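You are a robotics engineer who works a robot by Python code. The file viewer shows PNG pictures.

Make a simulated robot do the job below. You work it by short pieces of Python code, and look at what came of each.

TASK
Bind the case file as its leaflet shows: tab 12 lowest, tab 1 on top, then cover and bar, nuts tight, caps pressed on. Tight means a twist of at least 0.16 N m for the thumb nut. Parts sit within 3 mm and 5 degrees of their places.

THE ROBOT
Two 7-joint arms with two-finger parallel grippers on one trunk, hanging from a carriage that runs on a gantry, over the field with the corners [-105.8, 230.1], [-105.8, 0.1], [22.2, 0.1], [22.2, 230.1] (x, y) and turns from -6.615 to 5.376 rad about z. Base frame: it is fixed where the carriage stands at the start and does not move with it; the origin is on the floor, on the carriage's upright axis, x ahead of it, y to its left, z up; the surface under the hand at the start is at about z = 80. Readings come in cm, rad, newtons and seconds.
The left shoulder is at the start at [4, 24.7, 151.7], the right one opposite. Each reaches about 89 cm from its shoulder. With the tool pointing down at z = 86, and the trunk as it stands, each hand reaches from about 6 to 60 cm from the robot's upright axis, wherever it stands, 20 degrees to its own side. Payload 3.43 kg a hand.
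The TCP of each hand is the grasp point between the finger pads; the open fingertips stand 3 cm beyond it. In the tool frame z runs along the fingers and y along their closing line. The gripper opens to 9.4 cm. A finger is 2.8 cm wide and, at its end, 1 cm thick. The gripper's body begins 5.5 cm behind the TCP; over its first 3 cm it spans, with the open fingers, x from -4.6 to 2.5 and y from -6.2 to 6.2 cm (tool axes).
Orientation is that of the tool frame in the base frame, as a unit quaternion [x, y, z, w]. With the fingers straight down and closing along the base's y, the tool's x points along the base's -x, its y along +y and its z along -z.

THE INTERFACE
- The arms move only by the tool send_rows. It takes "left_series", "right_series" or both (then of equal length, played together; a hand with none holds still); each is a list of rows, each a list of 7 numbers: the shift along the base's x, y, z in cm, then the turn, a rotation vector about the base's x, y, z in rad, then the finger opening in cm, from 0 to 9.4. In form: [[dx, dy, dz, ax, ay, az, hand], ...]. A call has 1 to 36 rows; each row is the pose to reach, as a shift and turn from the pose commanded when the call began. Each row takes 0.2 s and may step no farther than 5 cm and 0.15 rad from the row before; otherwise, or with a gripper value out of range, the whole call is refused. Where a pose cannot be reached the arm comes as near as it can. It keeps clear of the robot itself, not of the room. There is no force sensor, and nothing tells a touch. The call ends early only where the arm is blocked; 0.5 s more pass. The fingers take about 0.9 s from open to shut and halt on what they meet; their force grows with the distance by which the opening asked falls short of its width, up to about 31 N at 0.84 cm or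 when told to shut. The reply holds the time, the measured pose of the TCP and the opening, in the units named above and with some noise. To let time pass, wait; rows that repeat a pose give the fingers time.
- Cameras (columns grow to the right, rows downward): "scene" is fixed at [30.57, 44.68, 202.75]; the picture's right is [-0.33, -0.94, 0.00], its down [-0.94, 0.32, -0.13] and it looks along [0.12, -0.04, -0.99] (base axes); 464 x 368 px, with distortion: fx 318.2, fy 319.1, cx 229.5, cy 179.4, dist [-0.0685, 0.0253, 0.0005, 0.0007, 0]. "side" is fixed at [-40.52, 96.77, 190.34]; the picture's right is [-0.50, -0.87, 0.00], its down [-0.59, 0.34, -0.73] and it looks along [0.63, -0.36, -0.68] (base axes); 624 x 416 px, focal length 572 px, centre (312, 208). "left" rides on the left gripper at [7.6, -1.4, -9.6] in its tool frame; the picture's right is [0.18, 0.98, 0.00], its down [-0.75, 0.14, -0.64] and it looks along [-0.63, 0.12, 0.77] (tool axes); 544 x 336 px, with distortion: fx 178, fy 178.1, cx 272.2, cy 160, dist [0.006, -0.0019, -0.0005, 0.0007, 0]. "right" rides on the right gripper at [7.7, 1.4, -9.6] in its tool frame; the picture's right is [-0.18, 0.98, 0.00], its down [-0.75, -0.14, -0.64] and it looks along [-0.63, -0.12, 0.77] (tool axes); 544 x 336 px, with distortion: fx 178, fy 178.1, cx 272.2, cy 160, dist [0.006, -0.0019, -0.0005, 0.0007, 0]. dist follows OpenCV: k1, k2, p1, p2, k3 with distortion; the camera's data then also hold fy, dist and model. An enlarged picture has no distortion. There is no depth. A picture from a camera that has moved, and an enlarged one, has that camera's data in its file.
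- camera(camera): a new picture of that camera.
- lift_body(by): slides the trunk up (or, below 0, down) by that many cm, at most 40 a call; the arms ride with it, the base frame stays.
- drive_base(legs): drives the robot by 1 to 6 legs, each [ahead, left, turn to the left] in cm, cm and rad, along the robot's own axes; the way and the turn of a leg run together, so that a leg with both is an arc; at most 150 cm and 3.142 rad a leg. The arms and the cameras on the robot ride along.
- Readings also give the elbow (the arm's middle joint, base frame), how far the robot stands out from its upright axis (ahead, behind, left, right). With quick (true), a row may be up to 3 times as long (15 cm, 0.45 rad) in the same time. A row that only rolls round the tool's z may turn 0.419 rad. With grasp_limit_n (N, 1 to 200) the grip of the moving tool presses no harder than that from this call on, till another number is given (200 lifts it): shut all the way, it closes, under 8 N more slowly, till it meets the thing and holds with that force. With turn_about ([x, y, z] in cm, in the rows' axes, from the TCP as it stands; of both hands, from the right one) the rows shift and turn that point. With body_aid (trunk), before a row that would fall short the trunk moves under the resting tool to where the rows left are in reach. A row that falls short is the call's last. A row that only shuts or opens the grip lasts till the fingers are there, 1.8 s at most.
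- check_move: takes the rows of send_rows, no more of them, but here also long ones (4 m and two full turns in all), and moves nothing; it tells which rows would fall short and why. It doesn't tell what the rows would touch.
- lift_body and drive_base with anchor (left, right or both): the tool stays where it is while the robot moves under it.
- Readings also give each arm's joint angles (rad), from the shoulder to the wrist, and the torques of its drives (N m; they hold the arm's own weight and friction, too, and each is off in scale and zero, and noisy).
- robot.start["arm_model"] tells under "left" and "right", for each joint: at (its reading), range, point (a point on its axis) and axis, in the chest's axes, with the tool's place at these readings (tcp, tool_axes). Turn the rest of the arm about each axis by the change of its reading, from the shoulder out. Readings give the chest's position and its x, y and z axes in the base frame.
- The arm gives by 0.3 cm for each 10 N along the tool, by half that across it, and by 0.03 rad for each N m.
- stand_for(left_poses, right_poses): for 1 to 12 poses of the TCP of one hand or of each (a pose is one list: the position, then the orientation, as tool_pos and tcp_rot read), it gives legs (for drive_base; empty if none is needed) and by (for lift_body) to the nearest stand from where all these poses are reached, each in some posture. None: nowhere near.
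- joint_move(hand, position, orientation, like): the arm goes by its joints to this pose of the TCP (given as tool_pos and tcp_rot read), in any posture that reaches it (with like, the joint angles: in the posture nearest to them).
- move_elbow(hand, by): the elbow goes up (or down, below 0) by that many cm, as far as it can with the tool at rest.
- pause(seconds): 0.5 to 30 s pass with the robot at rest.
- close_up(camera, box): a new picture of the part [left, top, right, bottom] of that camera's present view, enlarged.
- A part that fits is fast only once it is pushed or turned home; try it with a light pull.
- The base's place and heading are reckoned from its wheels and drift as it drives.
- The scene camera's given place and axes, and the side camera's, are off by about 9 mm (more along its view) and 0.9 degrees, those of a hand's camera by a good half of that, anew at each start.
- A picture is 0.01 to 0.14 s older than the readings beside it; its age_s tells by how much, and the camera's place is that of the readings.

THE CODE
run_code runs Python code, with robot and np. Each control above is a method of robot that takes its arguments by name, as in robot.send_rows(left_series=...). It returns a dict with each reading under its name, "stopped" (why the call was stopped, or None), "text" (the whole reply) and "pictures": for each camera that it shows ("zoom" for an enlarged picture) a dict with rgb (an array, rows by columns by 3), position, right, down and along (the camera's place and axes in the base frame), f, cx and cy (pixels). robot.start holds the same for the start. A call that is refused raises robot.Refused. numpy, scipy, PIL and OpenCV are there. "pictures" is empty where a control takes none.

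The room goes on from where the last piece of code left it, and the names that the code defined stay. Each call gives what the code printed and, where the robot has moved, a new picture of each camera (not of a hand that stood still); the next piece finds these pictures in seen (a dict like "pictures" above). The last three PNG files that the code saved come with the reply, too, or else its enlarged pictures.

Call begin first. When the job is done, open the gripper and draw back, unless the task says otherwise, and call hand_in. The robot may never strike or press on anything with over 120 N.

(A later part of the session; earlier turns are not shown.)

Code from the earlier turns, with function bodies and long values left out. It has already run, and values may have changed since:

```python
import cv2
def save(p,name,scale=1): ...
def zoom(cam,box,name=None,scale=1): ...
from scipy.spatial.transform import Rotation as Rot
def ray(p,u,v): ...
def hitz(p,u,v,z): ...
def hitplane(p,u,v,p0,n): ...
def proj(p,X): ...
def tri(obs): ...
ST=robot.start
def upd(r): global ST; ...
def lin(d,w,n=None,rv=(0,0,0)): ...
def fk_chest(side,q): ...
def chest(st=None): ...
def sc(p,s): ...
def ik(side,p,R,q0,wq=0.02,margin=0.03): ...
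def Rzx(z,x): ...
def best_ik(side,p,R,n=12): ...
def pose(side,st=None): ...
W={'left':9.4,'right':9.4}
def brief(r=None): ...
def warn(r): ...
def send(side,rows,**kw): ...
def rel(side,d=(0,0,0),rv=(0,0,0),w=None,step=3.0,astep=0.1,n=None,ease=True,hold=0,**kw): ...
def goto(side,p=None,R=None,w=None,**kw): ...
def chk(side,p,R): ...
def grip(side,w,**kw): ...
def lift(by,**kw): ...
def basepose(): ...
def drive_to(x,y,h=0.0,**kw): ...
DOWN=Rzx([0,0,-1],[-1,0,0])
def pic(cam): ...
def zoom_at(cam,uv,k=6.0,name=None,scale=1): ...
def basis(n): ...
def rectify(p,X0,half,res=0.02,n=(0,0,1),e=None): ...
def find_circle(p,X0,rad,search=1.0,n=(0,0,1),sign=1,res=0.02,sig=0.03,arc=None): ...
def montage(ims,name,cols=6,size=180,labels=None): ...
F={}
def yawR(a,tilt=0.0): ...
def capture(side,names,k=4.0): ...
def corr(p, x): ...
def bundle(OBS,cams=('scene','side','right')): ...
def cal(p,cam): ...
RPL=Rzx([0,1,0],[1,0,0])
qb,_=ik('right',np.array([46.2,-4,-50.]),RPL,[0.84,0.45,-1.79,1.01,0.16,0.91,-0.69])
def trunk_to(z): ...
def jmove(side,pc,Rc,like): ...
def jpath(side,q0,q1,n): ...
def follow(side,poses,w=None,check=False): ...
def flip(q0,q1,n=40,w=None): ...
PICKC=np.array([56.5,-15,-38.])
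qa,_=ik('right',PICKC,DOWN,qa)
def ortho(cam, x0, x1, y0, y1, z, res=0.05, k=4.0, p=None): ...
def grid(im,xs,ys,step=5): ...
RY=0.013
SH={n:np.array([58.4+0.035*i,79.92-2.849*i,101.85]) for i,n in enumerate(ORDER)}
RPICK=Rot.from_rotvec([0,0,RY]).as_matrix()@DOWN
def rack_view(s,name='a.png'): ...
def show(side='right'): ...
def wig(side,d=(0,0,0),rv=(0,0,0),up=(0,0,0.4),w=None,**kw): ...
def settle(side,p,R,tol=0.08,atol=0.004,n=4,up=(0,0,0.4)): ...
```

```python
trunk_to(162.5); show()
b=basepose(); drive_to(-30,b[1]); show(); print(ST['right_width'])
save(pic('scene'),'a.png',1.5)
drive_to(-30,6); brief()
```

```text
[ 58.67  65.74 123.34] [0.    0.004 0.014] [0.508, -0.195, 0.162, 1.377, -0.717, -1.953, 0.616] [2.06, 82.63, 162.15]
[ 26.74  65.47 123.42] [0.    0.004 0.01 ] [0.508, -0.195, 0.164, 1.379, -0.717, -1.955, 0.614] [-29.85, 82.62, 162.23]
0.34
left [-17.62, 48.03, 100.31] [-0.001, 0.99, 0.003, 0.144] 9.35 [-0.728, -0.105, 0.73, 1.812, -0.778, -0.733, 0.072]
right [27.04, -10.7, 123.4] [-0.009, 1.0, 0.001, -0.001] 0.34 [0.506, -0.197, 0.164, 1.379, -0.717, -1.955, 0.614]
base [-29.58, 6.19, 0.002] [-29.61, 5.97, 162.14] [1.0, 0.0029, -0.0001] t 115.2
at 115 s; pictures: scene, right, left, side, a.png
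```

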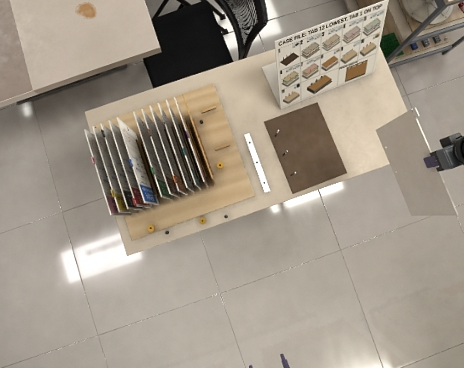

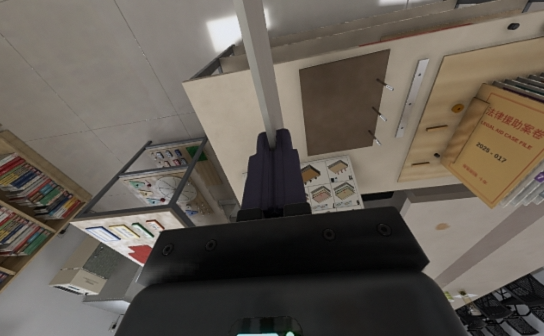

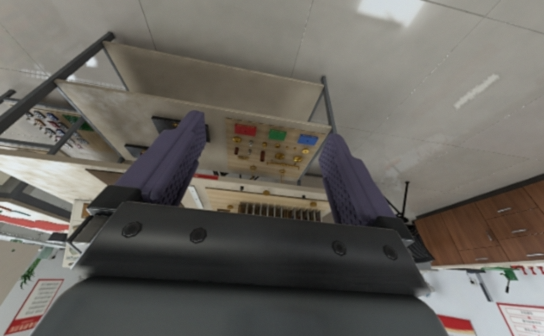

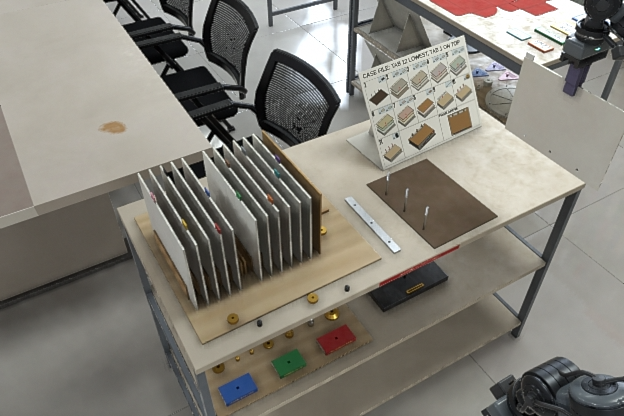

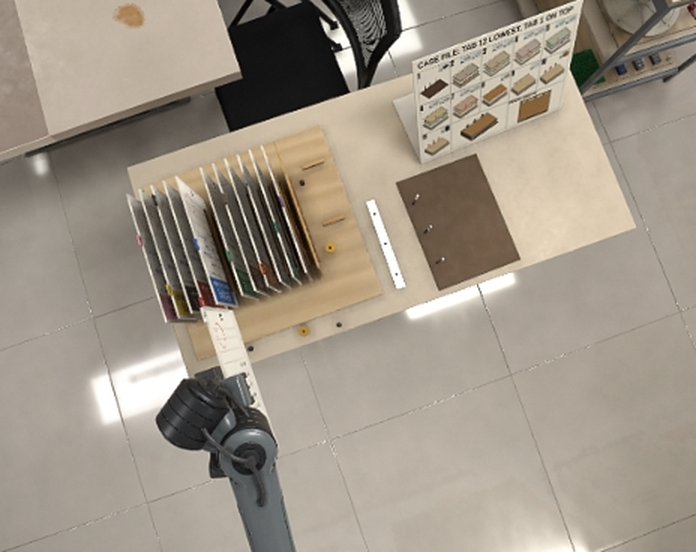

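```python
c,C=chest(); goto('right',c+C@PICKC,C@DOWN)
print(flip(qa,qb,n=44)); brief()
```

```text
[0.862, 0.302, -1.405, 1.18, 0.168, -0.459, 0.232] [0.16, -25.42, 140.87]
[0.756, 0.393, -1.888, 0.819, 0.661, 1.073, -0.337] [-3.91, -29.0, 137.88]
True
left [-17.63, 47.99, 100.32] [-0.001, 0.99, 0.003, 0.144] 9.35 [-0.728, -0.105, 0.73, 1.812, -0.778, -0.733, 0.072]
right [16.67, 2.04, 112.2] [-0.705, 0.002, 0.003, 0.709] 0.34 [0.756, 0.393, -1.888, 0.819, 0.661, 1.073, -0.337]
base [-29.58, 6.16, 0.002] [-29.6, 5.94, 162.14] [1.0, 0.003, -0.0001] t 126.3
at 126 s; pictures: scene, right, side
```

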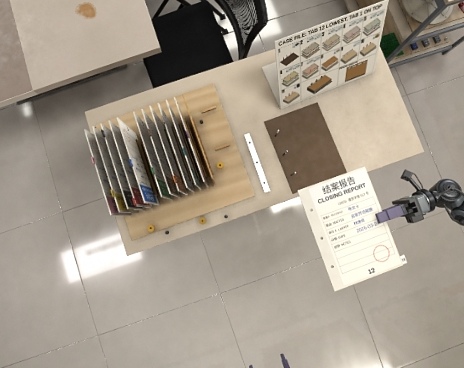

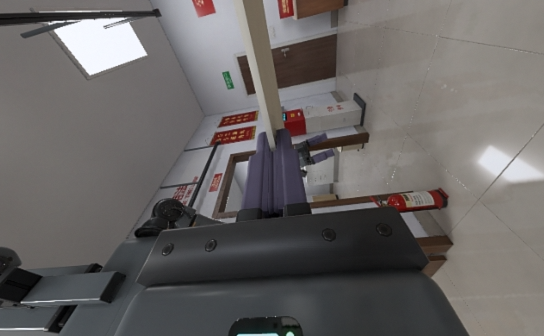

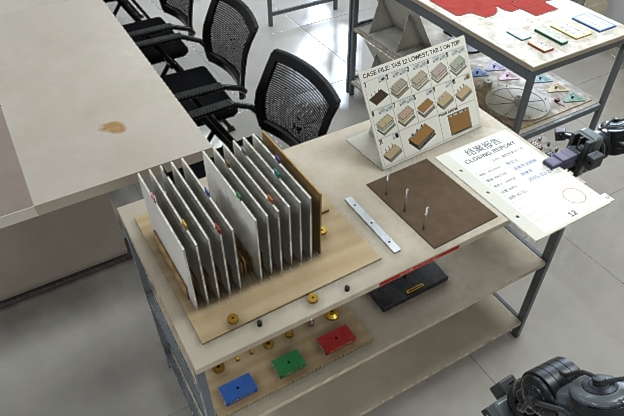

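```python
drive_to(0,3); 
def post_frame():
    d=F['P3']-F['P1']; return (F['P1']+F['P2']+F['P3'])/3,np.arctan2(d[1],d[0])
PC,PY=post_frame(); print(PC,PY)
def Rplace(tilt=0.0): return Rot.from_rotvec([0,0,PY]).as_matrix()@Rot.from_rotvec([-tilt,0,0]).as_matrix()@RPL
Rp=Rplace(0)
tp=PC-Rp[:,2]*19.95
goto('right',[tp[0],tp[1],ST['right_tool_pos'][2]],Rp)
lift(93.5-ST['right_tool_pos'][2])
settle('right',[tp[0],tp[1],93.5],Rp); brief()
p,R=pose('right'); Hc=p+R[:,2]*19.95
sp=cal(pic('scene'),'scene'); sd_=cal(pic('side'),'side')
z1=cal(zoom_at('scene',proj(sp,Hc)[0],5,'a.png',2),'scene')
z2=cal(zoom_at('side',proj(sd_,Hc-[0,0,2])[0],5,'b.png',2),'side')
```

```text
[46.214 16.761 88.898] 0.026456097330370455
left [11.65, 45.21, 81.61] [-0.004, 0.99, 0.003, 0.144] 9.35 [-0.726, -0.105, 0.728, 1.81, -0.777, -0.733, 0.07]
right [46.79, -3.17, 93.44] [-0.706, -0.01, 0.01, 0.708] 0.34 [0.74, 0.408, -1.826, 0.768, 0.595, 1.175, -0.377]
base [0.02, 3.31, 0.007] [-0.04, 3.11, 143.58] [1.0, 0.0077, -0.0001] t 133.2
at 133 s; pictures: scene, right, left, side, a.png, b.png
```

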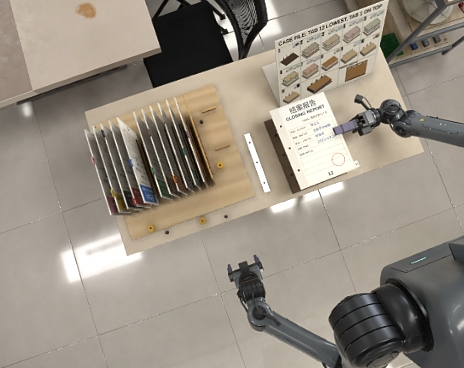

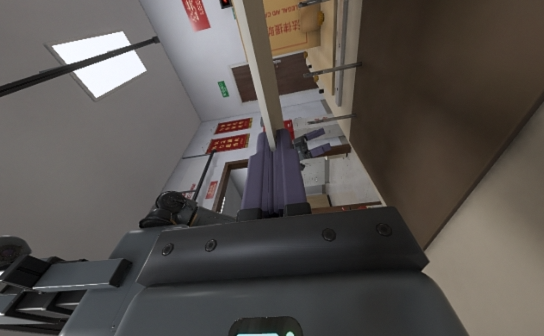

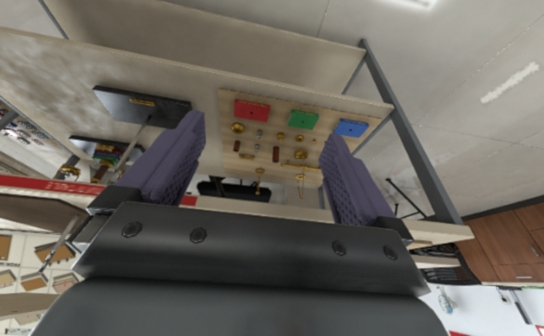

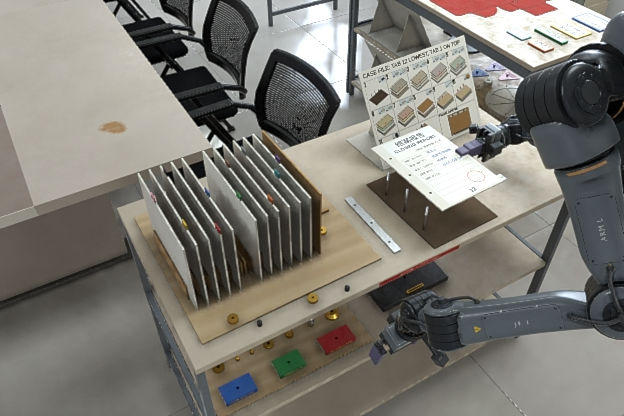

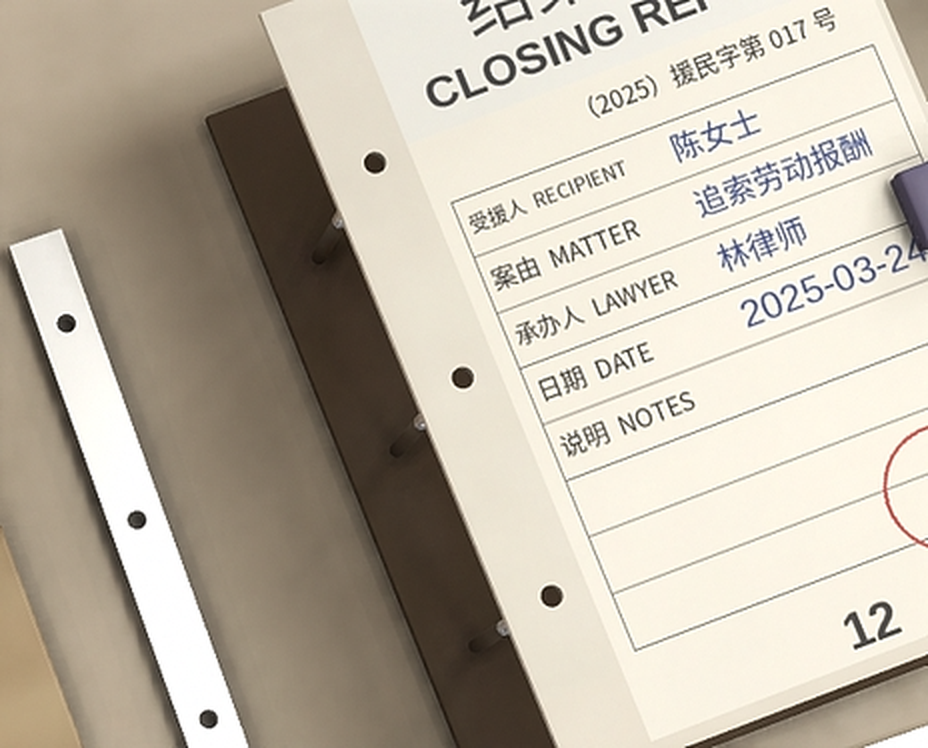

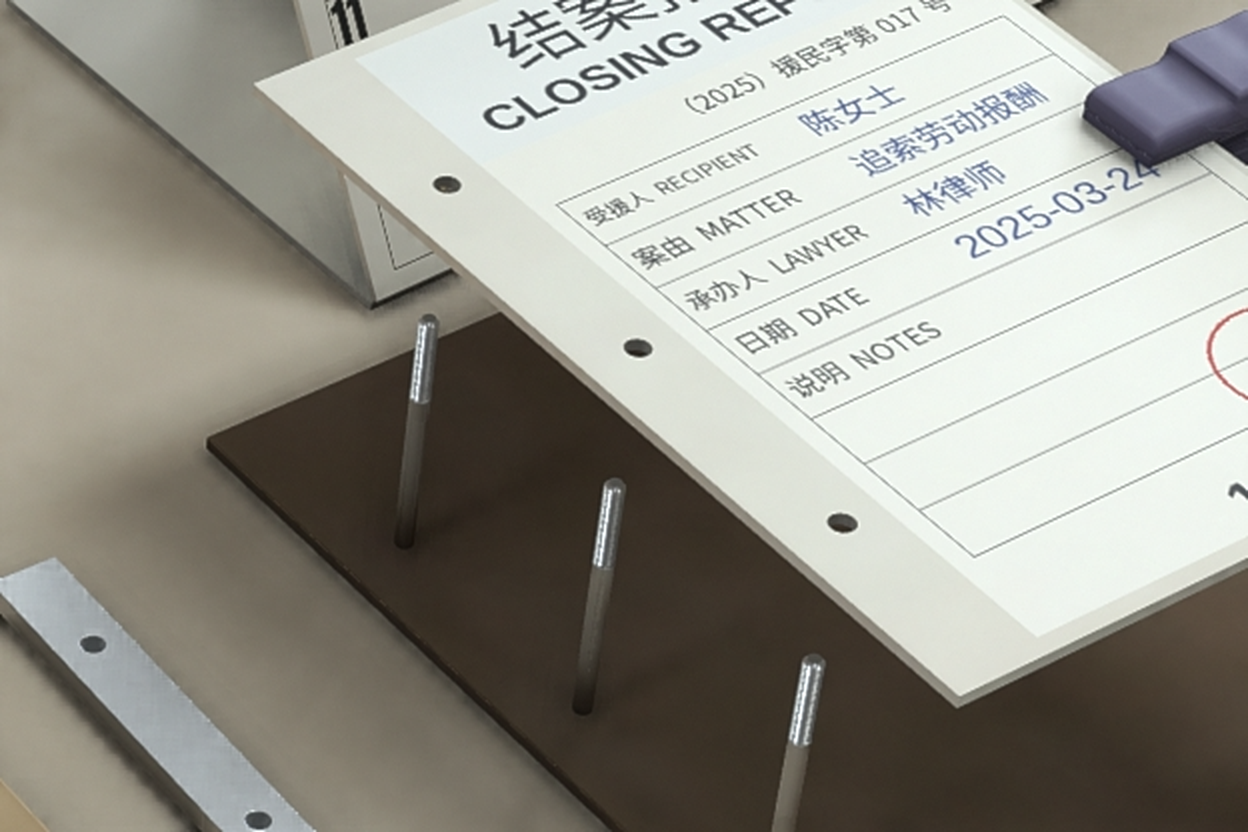

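```python
def two_zooms(X,k=5):
    return [cal(zoom_at(c,proj(p,X)[0],k),c) for c,p in (('scene',sp),('side',sd_))]
HR=0.37
def holes(Hc,R,search=1.0,vis=None,rad=None,zs=None,sign=1):
    rad=rad or HR
    zs=zs or two_zooms(Hc); n=-R[:,1] if R[2,1]<0 else R[:,1]; ex=R[:,0]*np.sign(R[0,0]); out=[];err=[];ims=[];scs=[]
    for k in(-1,0,1):
        X0=Hc+ex*8.32*k
        o=[find_circle(z,X0,rad,search,n=n,sign=sign) for z in zs]
        X,e=tri([(z,*q['uv']) for z,q in zip(zs,o)])
        o=[find_circle(z,X,rad,0.15,n=n,res=0.01,sig=0.025,sign=sign) for z in zs]
        X,e=tri([(z,*q['uv']) for z,q in zip(zs,o)]); out.append(X);err.append(max(e)); ims+=[q['vis'] for q in o]; scs+=[q['score'] for q in o]
    if vis: montage(ims,vis,6,160)
    return np.array(out),np.array(err),np.array(scs)
H,e,s_=holes(Hc,R,1.5,'a.png'); print(H,e,s_); print((H-p)@R)
PP=np.array([F['P1'],F['P2'],F['P3']]); print(H-PP)
```

```text
[[37.917 16.441 93.608]
 [46.231 16.654 93.615]
 [54.558 16.879 93.625]] [0.022 0.018 0.033] [4.169 3.717 4.108 3.666 4.066 3.553]
[[-8.315 -0.113 19.854]
 [ 0.002 -0.119 19.832]
 [ 8.332 -0.128 19.821]]
[[ 0.018 -0.101  4.717]
 [ 0.027 -0.108  4.696]
 [ 0.019 -0.103  4.74 ]]
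at 133 s; pictures: a.png
```

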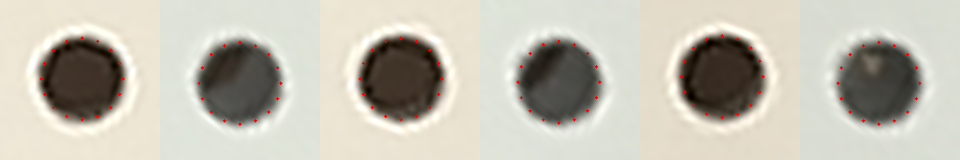

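```python
TILT=0.10
HT=(H[1]-p)@R   # middle hole (top face) in the tool frame
def hole_pred():
    p,R=pose('right'); return p+R@HT,R
def posts(): return np.array([F['P1'],F['P2'],F['P3']])
def align(ztop,n=6,tol=0.045,rad=None,vis='a.png',search=0.6,sign=1):
    global HT
    PP=posts()
    for i in range(n):
        Hc,R=hole_pred(); H,e,s_=holes(Hc,R,search,vis,rad,sign=sign); p,_=pose('right'); HT=(H.mean(0)-p)@R
        nrm=-R[:,1]*np.sign(-R[2,1]); Hm=H-nrm*0.2
        E=(PP-Hm)[:,:2]; print(' err',E.round(3).tolist(),'z',H[:,2].round(2),'tri',e.max().round(3),'sc',s_.min().round(1))
        if e.max()>0.12 or s_.min()<1.0: print('BAD measurement'); return False
        dz=ztop-H[:,2].mean()
        if np.linalg.norm(E,axis=1).max()<tol+0.012*max(0,i-2) and abs(dz)<0.2: return True
        if i==n-1: break
        dyaw=(E[2,1]-E[0,1])/16.64; roll=(H[2,2]-H[0,2])/16.64
        rv=np.array([0,roll if abs(roll)>0.006 else 0,dyaw if abs(dyaw)>0.001 else 0])*0.9
        d=np.r_[E.mean(0)*(1 if i==0 else 0.8),dz if abs(dz)>0.1 else 0]-np.cross(rv,H.mean(0)-p)
        if wig('right',d,rv)['bad']: return False
    return np.linalg.norm(E,axis=1).max()<0.09
Rp=Rplace(TILT); tp=PC+[0,0.02,1.2]-Rp@HT
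goto('right',tp,Rp,step=1.5); wig('right')
print(align(PC[2]+0.9)); brief()
```

```text
err [[0.1, -0.038], [0.083, -0.012], [0.107, -0.0]] z [90.11 90.12 90.16] tri 0.014 sc 3.1
 err [[-0.009, 0.114], [-0.021, 0.126], [0.006, 0.119]] z [89.83 89.85 89.88] tri 0.01 sc 3.0
 err [[0.017, -0.092], [0.01, -0.078], [0.014, -0.046]] z [89.75 89.79 89.8 ] tri 0.014 sc 3.1
 err [[-0.076, -0.028], [-0.085, -0.016], [-0.062, -0.012]] z [89.81 89.84 89.87] tri 0.017 sc 3.1
 err [[0.055, -0.027], [0.029, 0.005], [0.069, -0.013]] z [89.89 89.89 89.96] tri 0.011 sc 3.0
 err [[-0.119, -0.043], [-0.125, -0.038], [-0.103, -0.028]] z [89.62 89.67 89.7 ] tri 0.014 sc 3.0
False
left [11.65, 45.24, 81.61] [-0.004, 0.99, 0.003, 0.144] 9.35 [-0.726, -0.105, 0.728, 1.808, -0.775, -0.731, 0.068]
right [46.77, -2.84, 91.59] [0.741, 0.011, -0.007, -0.671] 0.34 [0.785, 0.403, -1.927, 0.778, 0.564, 1.082, -0.407]
base [0.02, 3.31, 0.007] [-0.04, 3.11, 143.58] [1.0, 0.0078, -0.0001] t 140.1
at 140 s; pictures: scene, right, side, a.png
```

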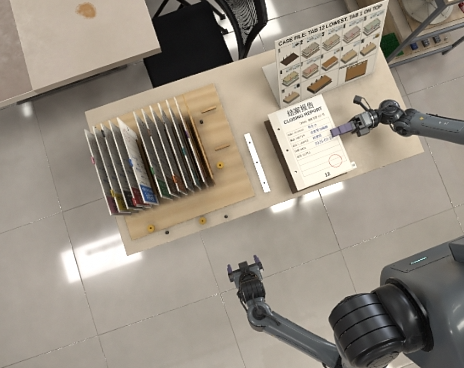

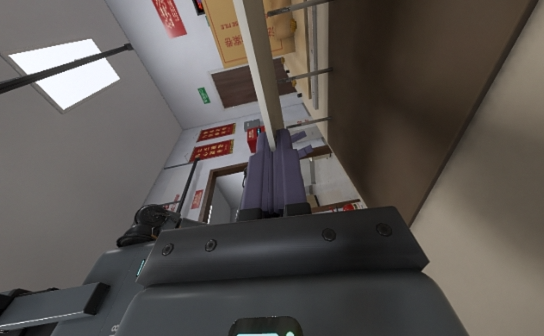

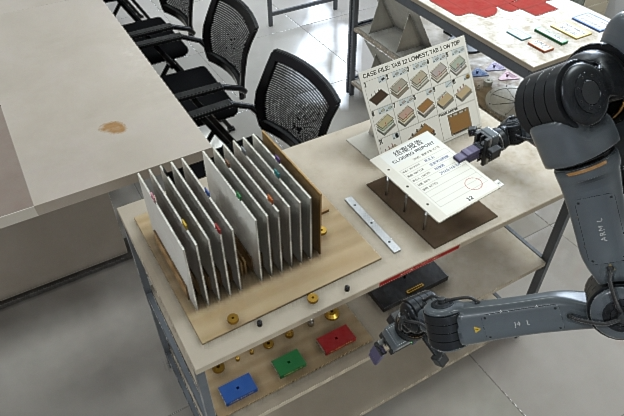

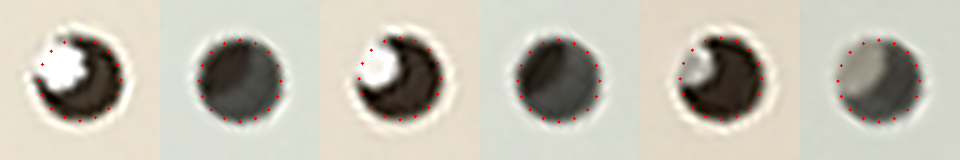

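```python
rel('right',[-0.02,0.01,-1.6],n=10,ease=False,hold=1); 
Hc,R=hole_pred(); print(Hc,ST['right_width'])
z1=cal(zoom_at('scene',proj(sp,Hc)[0],5,'a.png',2),'scene')
z2=cal(zoom_at('side',proj(sd_,Hc-[0,0,2])[0],5,'b.png',2),'side')
```

```text
[46.206 16.747 87.962] 0.34
at 142 s; pictures: scene, right, side, a.png, b.png
```

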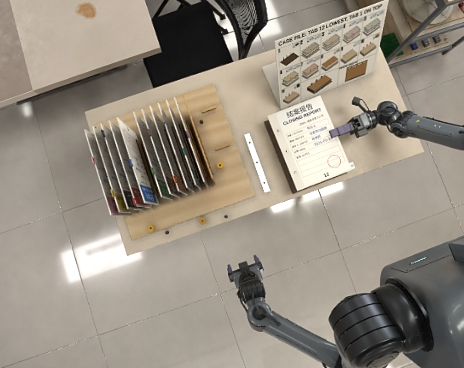

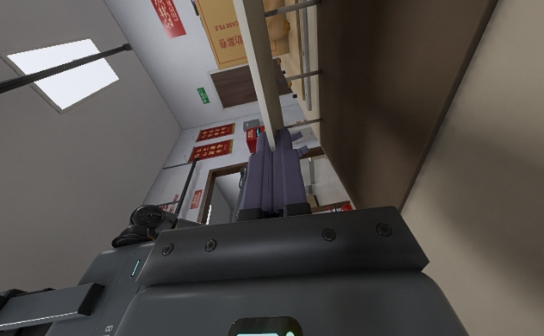

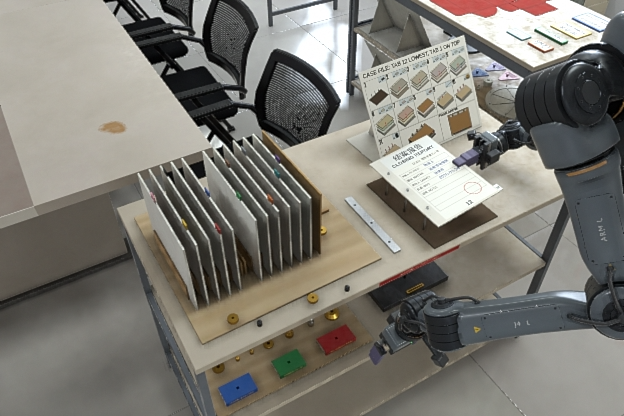

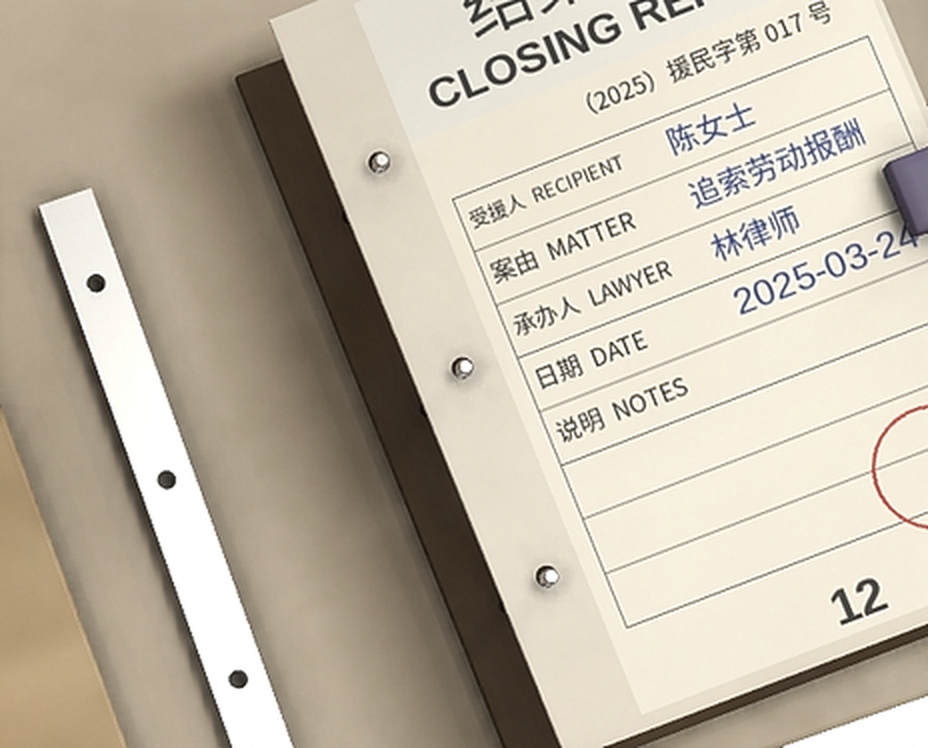

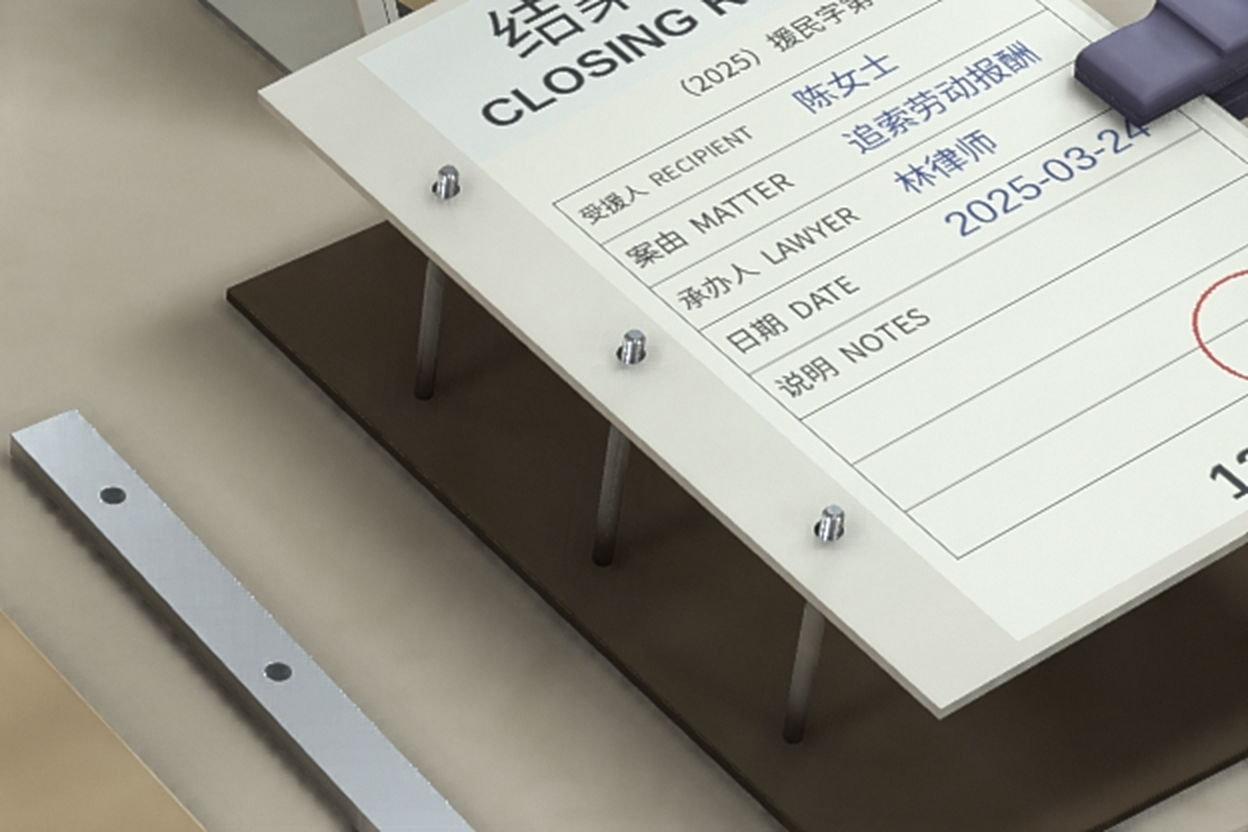

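```python
rel('right',[0,0,86.5-ST['right_tool_pos'][2]],n=10,ease=False,hold=1); print(ST['right_tool_pos'],ST['right_width'])
def side_look(name,X=None,k=3.2,scale=1.5): return zoom_at('side',proj(sd_,X if X is not None else [46,5,85])[0],k,name,scale)
side_look('a.png')
send('right',[[0,0,0,0,0,0,w] for w in (1.0,1.5,2.0,2.6,3.2,4.0)]); print(ST['right_tool_pos'],ST['right_width'])
side_look('b.png')
send('right',[[0,0,0,0,0,0,w] for w in (5,6,7,7.7,8.4)]); print(ST['right_tool_pos'],ST['right_width'])
z=side_look('c.png')
```

```text
[46.53, -2.94, 86.66] 0.34
[46.51, -2.95, 86.65] 4.04
[46.51, -2.93, 86.68] 8.4
at 150 s; pictures: scene, right, side, a.png, b.png, c.png
```

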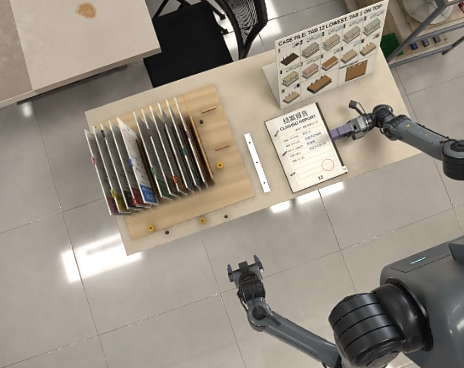

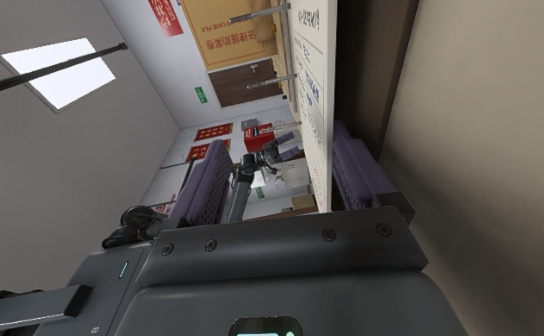

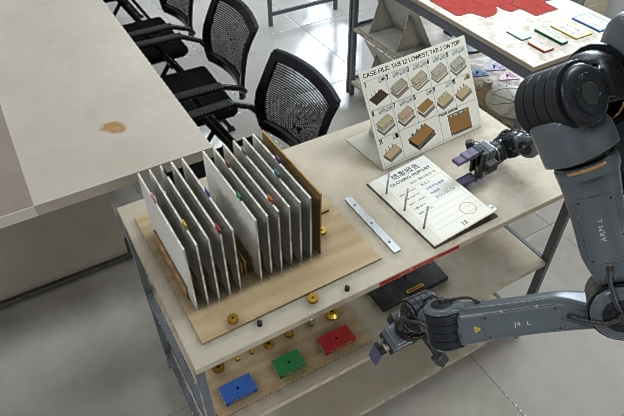

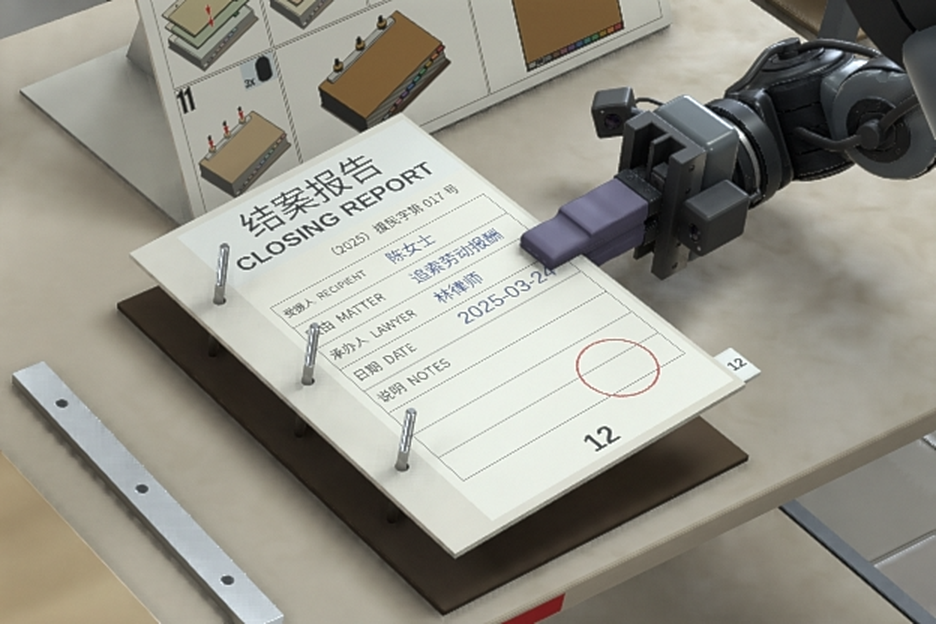

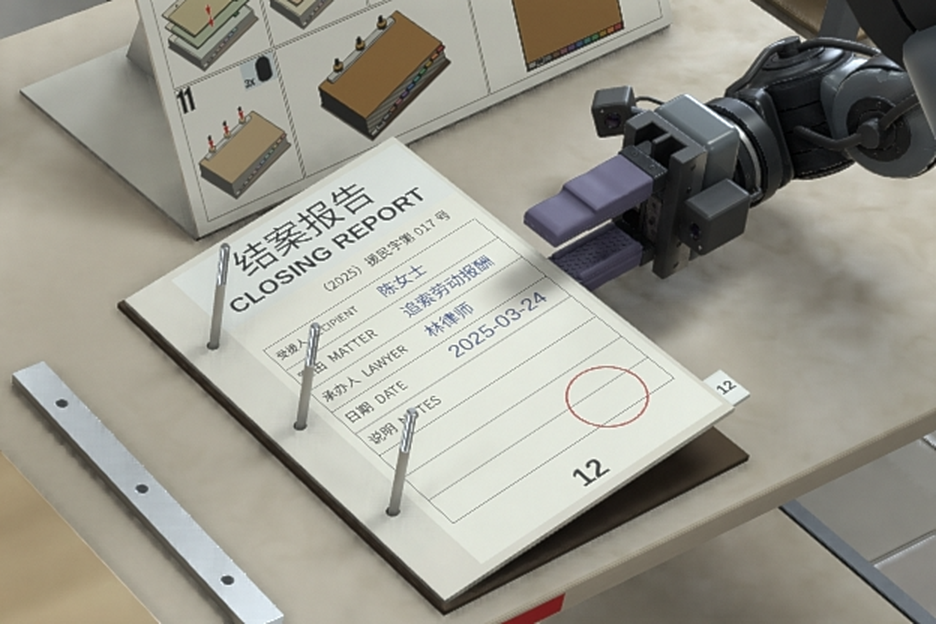

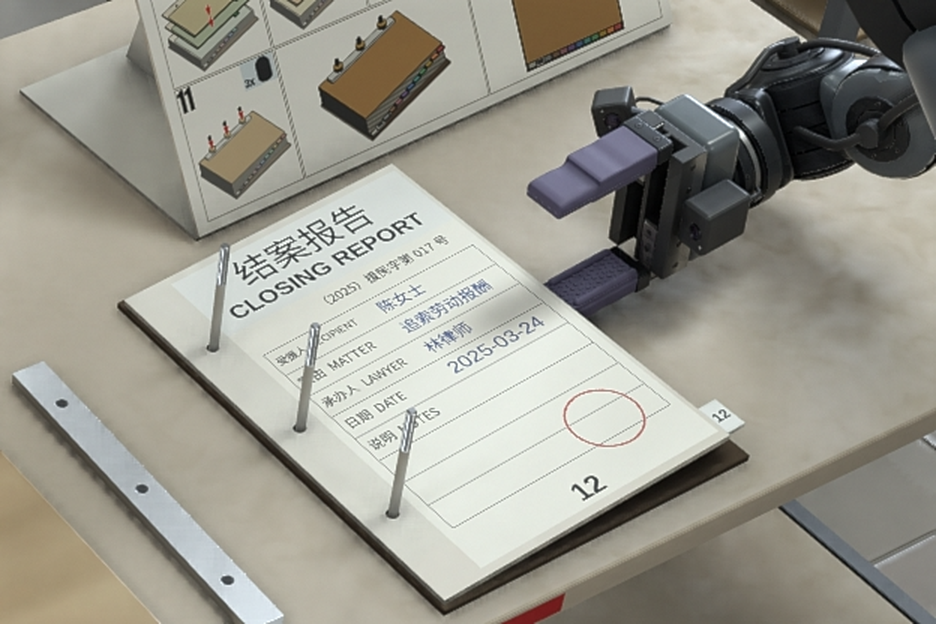

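```python
ey=np.array([-np.sin(PY),np.cos(PY),0])
rel('right',-ey*6,step=0.8); rel('right',[0,0,3]); 
side_look('a.png')
def measure_posts(vis='b.png',search=0.35):
    zs=two_zooms(F['P2'],6); out=[];ims=[]
    for n in('P1','P2','P3'):
        o=[find_circle(zs[0],F[n],0.21,search,sign=-1,res=0.01,sig=0.025),find_circle(zs[1],F[n],0.21,search,sign=0,res=0.01,sig=0.025)]
        out.append([o[0]['X'][:2]-F[n][:2],o[1]['X'][:2]-F[n][:2]]); ims+=[q['vis'] for q in o]
    if vis: montage(ims,vis,6,160)
    return np.array(out)
print(measure_posts().reshape(3,4))
```

```text
[[ 0.01 -0.09  0.01 -0.11]
 [ 0.02 -0.1   0.01 -0.11]
 [ 0.   -0.11  0.03 -0.17]]
at 154 s; pictures: scene, right, side, a.png, b.png
```

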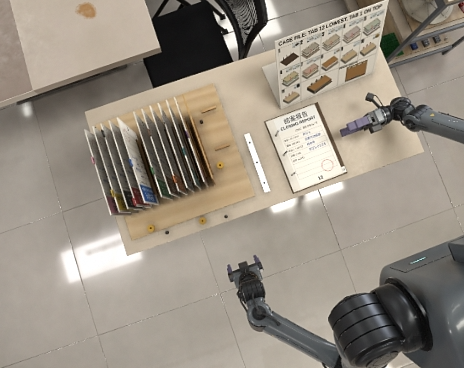

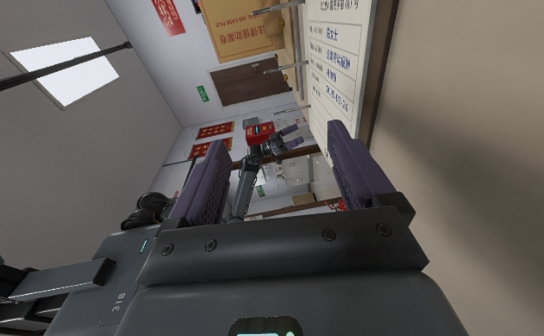

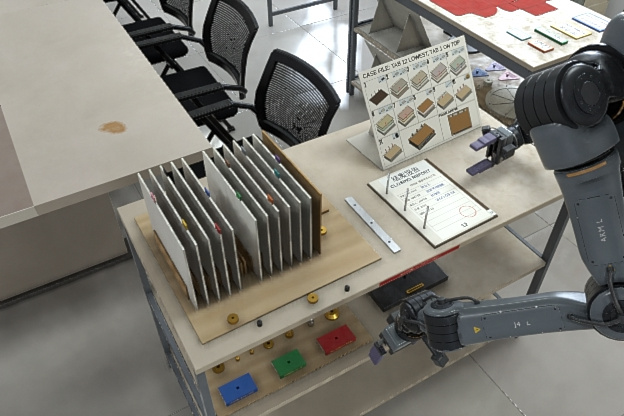

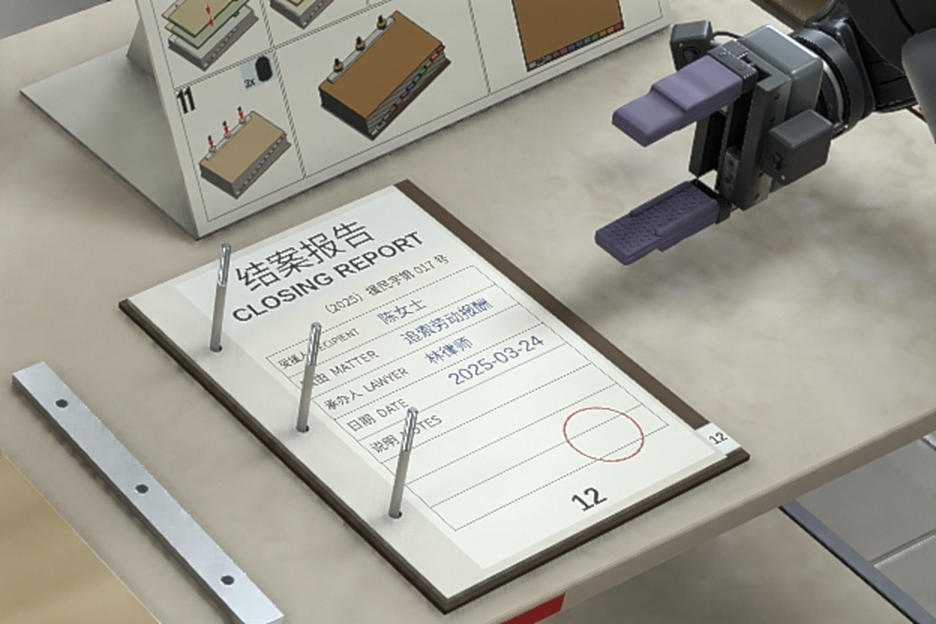

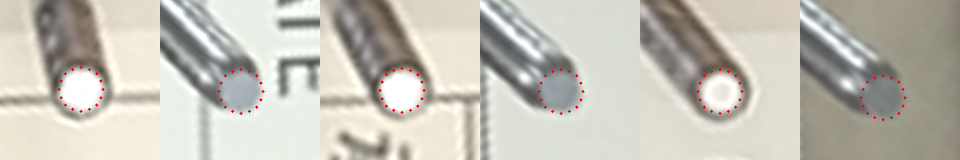

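```python
def must(r,what=''):
    if r is False or (isinstance(r,dict) and r.get('bad')): raise RuntimeError('stop: '+what)
    return r
def update_posts(vis=None):
    global PC,PY
    D=measure_posts(vis,0.45)[:,0]; PP=posts()[:,:2]+D
    sp_=np.linalg.norm(np.diff(PP,axis=0),axis=1); print('posts moved',D.round(2).tolist(),sp_.round(2))
    if np.abs(sp_-8.32).max()>0.07 or abs(np.cross(np.r_[PP[1]-PP[0],0],np.r_[PP[2]-PP[0],0])[2])/16.6>0.06: raise RuntimeError('post measure')
    for n,q in zip(('P1','P2','P3'),PP): F[n]=np.r_[q,F[n][2]]
    PC,PY=post_frame()
def qflip(q0,q1,n=44):
    ps=jpath('right',q0,q1,n)
    for k in range(0,n,n//2):
        tx=follow('right',ps[k:k+n//2],None,True)
        if 'every row' not in tx: raise RuntimeError(tx)
        must(follow('right',ps[k:k+n//2]),'flip')
def edge_check(s):
    p=cal(pic('right'),'right'); out=[]
    for dx in(-5.5,-3.2):
        X=s+np.array([dx,dx*RY,0]); z=cal(zoom_at('right',proj(p,X)[0],3),'right')
        im,G=rectify(z,X,(0.8,1.0),0.02); pr=im.astype(float).mean((1,2)); g=np.gradient(cv2.GaussianBlur(pr[:,None],(1,0),sigmaX=0,sigmaY=1.2)[:,0])
        g=np.sign(g)*np.sqrt(np.abs(g)); resp=g[:-20]-g[20:]; i=np.argmax(resp)+10; out.append(G[i,0,1]-X[1])
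    return np.array(out)
def to_rack(n,dx=0.0):
    must(trunk_to(162.3) or {}); c,C=chest()
    pb,Rb,_=fk_chest('right',qb); must(goto('right',c+C@pb,C@Rb,w=1.4)); qflip(qb,qa,36)
    s=SH[n]; must(drive_to(s[0]+dx-PICKC[0],s[1]-PICKC[1]-1.0))
    must(lift(108-ST['right_tool_pos'][2]))
    must(settle('right',[s[0]+dx,s[1]+dx*RY,108],RPICK,tol=0.1,atol=0.005))
    e=edge_check(s); print('edge offset',e.round(2),ST['right_tool_pos'],ST['right_joint angles']); return e
def take(n,dx=0.0,dy=0.0,wmax=0.45):
    global HT
    s=SH[n]; must(lift(103.0-ST['right_tool_pos'][2]))
    p,_=pose('right'); must(rel('right',np.array([s[0]+dx,s[1]+dx*RY+dy,102.3])-p,n=3,hold=1))
    grip('right',0); print('grip',ST['right_tool_pos'],ST['right_width'])
    if not 0.15<ST['right_width']<wmax: raise RuntimeError('width')
    HT=np.array([dx,-0.12,19.83+ST['right_tool_pos'][2]-102.27])
    must(lift(4)); must(trunk_to(162.5)); b=basepose(); must(drive_to(-32+dx,b[1],b[2])); must(drive_to(-30,6))
    if not 0.15<ST['right_width']<wmax: raise RuntimeError('width')
    c,C=chest(); must(goto('right',c+C@PICKC,C@DOWN)); qflip(qa,qb)
def align2(ztop,n=4,vis='a.png',sign=1,rad=None):
    global HT
    PP=posts()
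    for i in range(n):
        Hc,R=hole_pred(); H,e,s_=holes(Hc,R,0.5,vis,rad,sign=sign); p,_=pose('right'); HT=(H.mean(0)-p)@R
        nrm=-R[:,1]*np.sign(-R[2,1]); E=(PP-(H-nrm*0.2))[:,:2]
        print(' err',E.round(2).tolist(),'z',H[:,2].round(2),'tri',e.max().round(2),'sc',s_.min().round(1))
        if e.max()>0.1 or s_.min()<1.0 or np.abs(E).max()>0.8: raise RuntimeError('hole measure')
        g=[1,0.7,0.45,0.33,0.3,0.3][i]
        dz=ztop-H[:,2].mean(); dyaw=(E[2,1]-E[0,1])/16.64; roll=(H[2,2]-H[0,2])/16.64
        rv=np.array([0,roll if abs(roll)>0.008 else 0,dyaw])*g
        d=np.r_[E.mean(0),dz]*g-np.cross(rv,H.mean(0)-p)
        must(wig('right',d,rv))
def thread(sign=1):
    global HT
    update_posts()
    must(drive_to(0,3))
    Rp=Rplace(TILT); tp=PC+[0,0.02,3.0]-Rp@HT
    must(goto('right',[tp[0],tp[1],ST['right_tool_pos'][2]],Rp)); must(lift(tp[2]-ST['right_tool_pos'][2]))
    must(goto('right',tp,Rp)); wig('right')
    Hc,R=hole_pred(); H,e,s_=holes(Hc,R,1.0,'a.png',sign=sign); p,_=pose('right'); HT=(H.mean(0)-p)@R; print('HT',HT,e.round(2),s_.round(1))
    if e.max()>0.1 or s_.min()<1.0: raise RuntimeError('hole measure')
    must(rel('right',PC+[0,0.02,1.1]-H.mean(0),n=3)); wig('right')
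    align2(PC[2]+1.05,sign=sign)
    must(rel('right',[0,0,-2.0],n=12,ease=False,hold=1))
    Hc,R=hole_pred(); print(Hc,ST['right_width'])
    zoom_at('side',proj(sd_,Hc+[0,-3,-1])[0],4.2,'b.png',1.5)
def release(k):
    # k sheets already lie on the base
    zt=80.3+0.4*k; zT=max(86.5,zt+1.9+0.9); w=2*(zT-1.9-zt)-0.1
    must(rel('right',[0,0,zT-ST['right_tool_pos'][2]],step=0.35,ease=False,hold=1))
    ws=[1.0]+list(np.linspace(1.0,w,max(2,int((w-1)/0.6)+1))[1:])
    must(send('right',[[0,0,0,0,0,0,x] for x in ws]))
    ey=np.array([-np.sin(PY),np.cos(PY),0])
    must(rel('right',-ey*6,step=0.8)); must(rel('right',[0,0,3]))
    side_look('c.png')
update_posts()
e=to_rack(11)
z=zoom('right',[190,20,370,220],'a.png',1.5)
```

```text
posts moved [[0.01, -0.09], [0.02, -0.1], [0.0, -0.11]] [8.32 8.32]
edge offset [-0.02 -0.02] [58.41, 74.22, 108.0] [0.478, -0.195, 0.003, 1.414, -0.499, -1.944, 0.543]
at 176 s; pictures: scene, right, left, side, a.png
```

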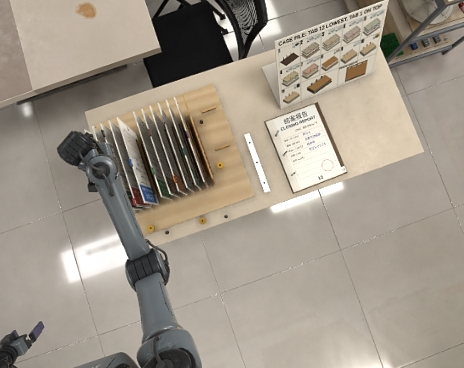

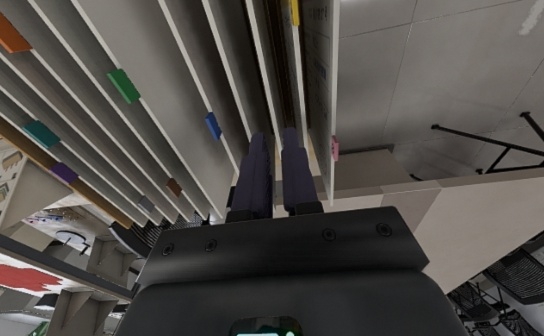

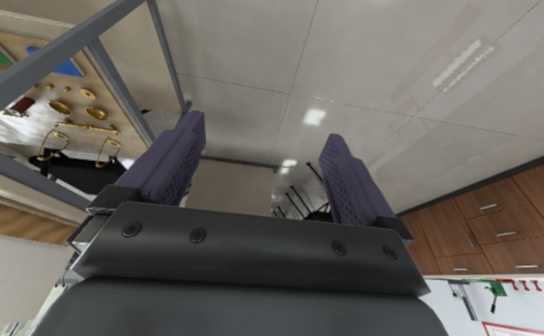

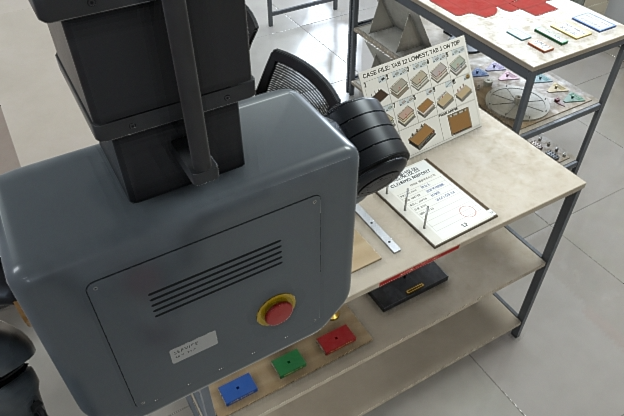

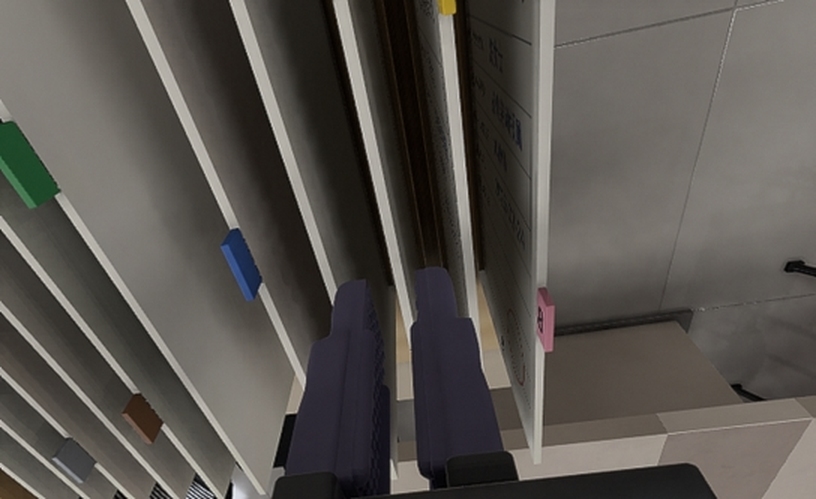

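```python
take(11,dy=e.mean()); thread()
```

```text
grip [58.55, 74.23, 102.32] 0.37
posts moved [[0.0, -0.01], [0.0, 0.01], [0.0, 0.0]] [8.32 8.32]
HT [ 0.166 -0.172 19.634] [0.   0.01 0.01] [2.6 3.2 2.6 3.7 3.1 3.1]
 err [[-0.02, -0.03], [-0.03, 0.01], [-0.03, 0.02]] z [89.95 89.93 89.91] tri 0.01 sc 2.2
 err [[-0.04, 0.03], [-0.05, 0.08], [-0.04, 0.07]] z [89.9  89.87 89.88] tri 0.01 sc 2.2
 err [[0.1, -0.04], [0.11, -0.06], [0.09, -0.08]] z [89.99 90.02 90.02] tri 0.01 sc 2.3
 err [[-0.01, 0.08], [0.0, 0.06], [-0.0, 0.03]] z [89.97 89.99 90.01] tri 0.01 sc 2.3
[46.084 16.826 87.889] 0.37
at 218 s; pictures: scene, right, left, side, a.png, b.png
```

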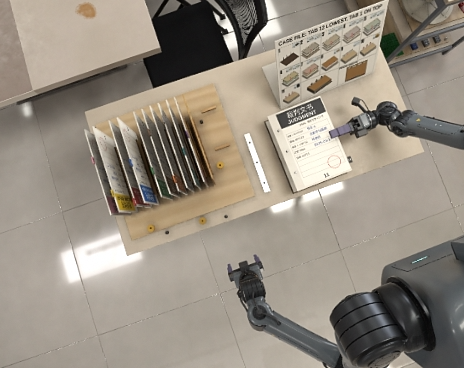

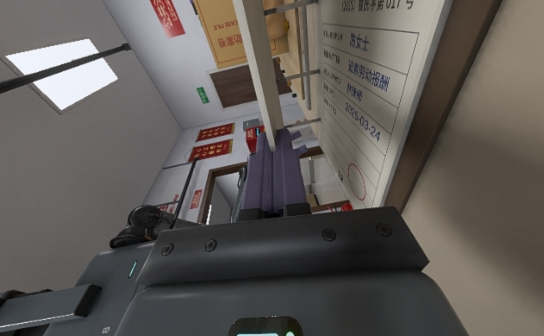

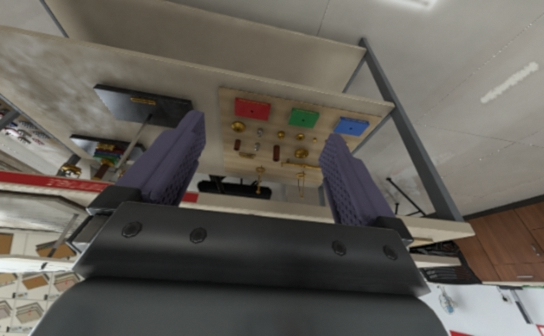

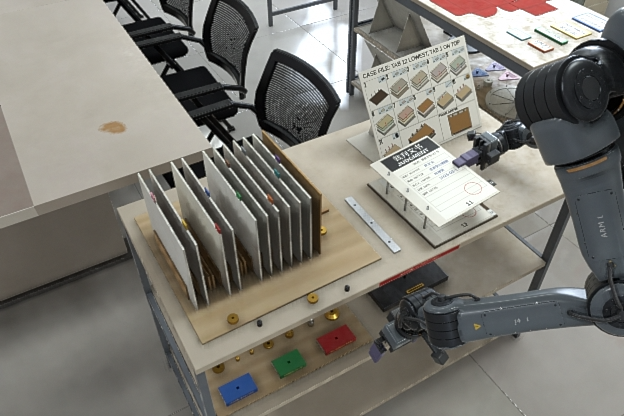

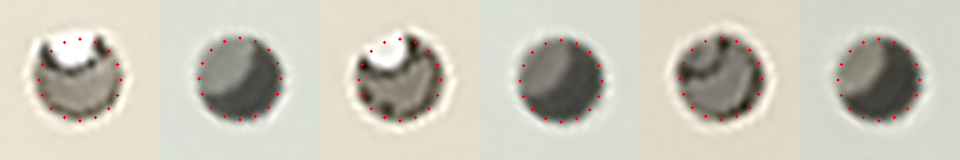

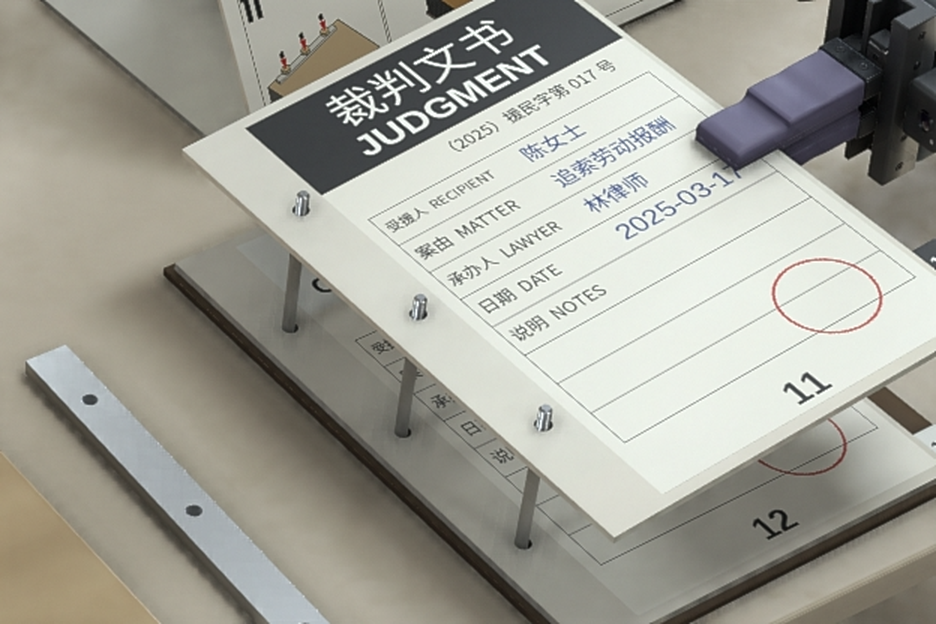

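```python
def cycle(k,n,dx=0.0):
    release(k); update_posts()
    e=to_rack(n,dx)
    if np.abs(e).max()>0.4 or abs(e[0]-e[1])>0.12: 
        zoom('right',[190,20,370,220],'a.png',1.5); raise RuntimeError('edge')
    take(n,dx,dy=e.mean()); thread()
cycle(1,10)
```

```text
posts moved [[-0.01, 0.0], [-0.01, 0.0], [0.01, -0.01]] [8.32 8.34]
edge offset [0.04 0.04] [58.7, 54.33, 107.92] [0.489, -0.178, -0.002, 1.398, -0.469, -1.929, 0.531]
grip [58.6, 54.36, 102.21] 0.36
posts moved [[0.0, 0.0], [0.0, 0.0], [0.0, 0.0]] [8.32 8.34]
HT [ 0.075 -0.069 19.684] [0.   0.01 0.02] [2.7 3.3 2.9 3.8 4.3 3.1]
 err [[-0.12, -0.12], [-0.13, 0.0], [-0.11, 0.07]] z [89.98 90.   90.05] tri 0.01 sc 2.5
 err [[0.02, 0.06], [0.02, 0.1], [0.05, 0.08]] z [89.94 89.93 89.94] tri 0.01 sc 2.4
 err [[0.11, 0.04], [0.11, 0.02], [0.15, -0.06]] z [89.99 89.99 90.01] tri 0.01 sc 2.4
 err [[-0.07, -0.04], [-0.09, 0.03], [-0.05, 0.01]] z [89.88 89.87 89.9 ] tri 0.02 sc 2.2
[46.227 16.758 87.963] 0.38
at 290 s; pictures: scene, left, side, c.png, a.png, b.png
```

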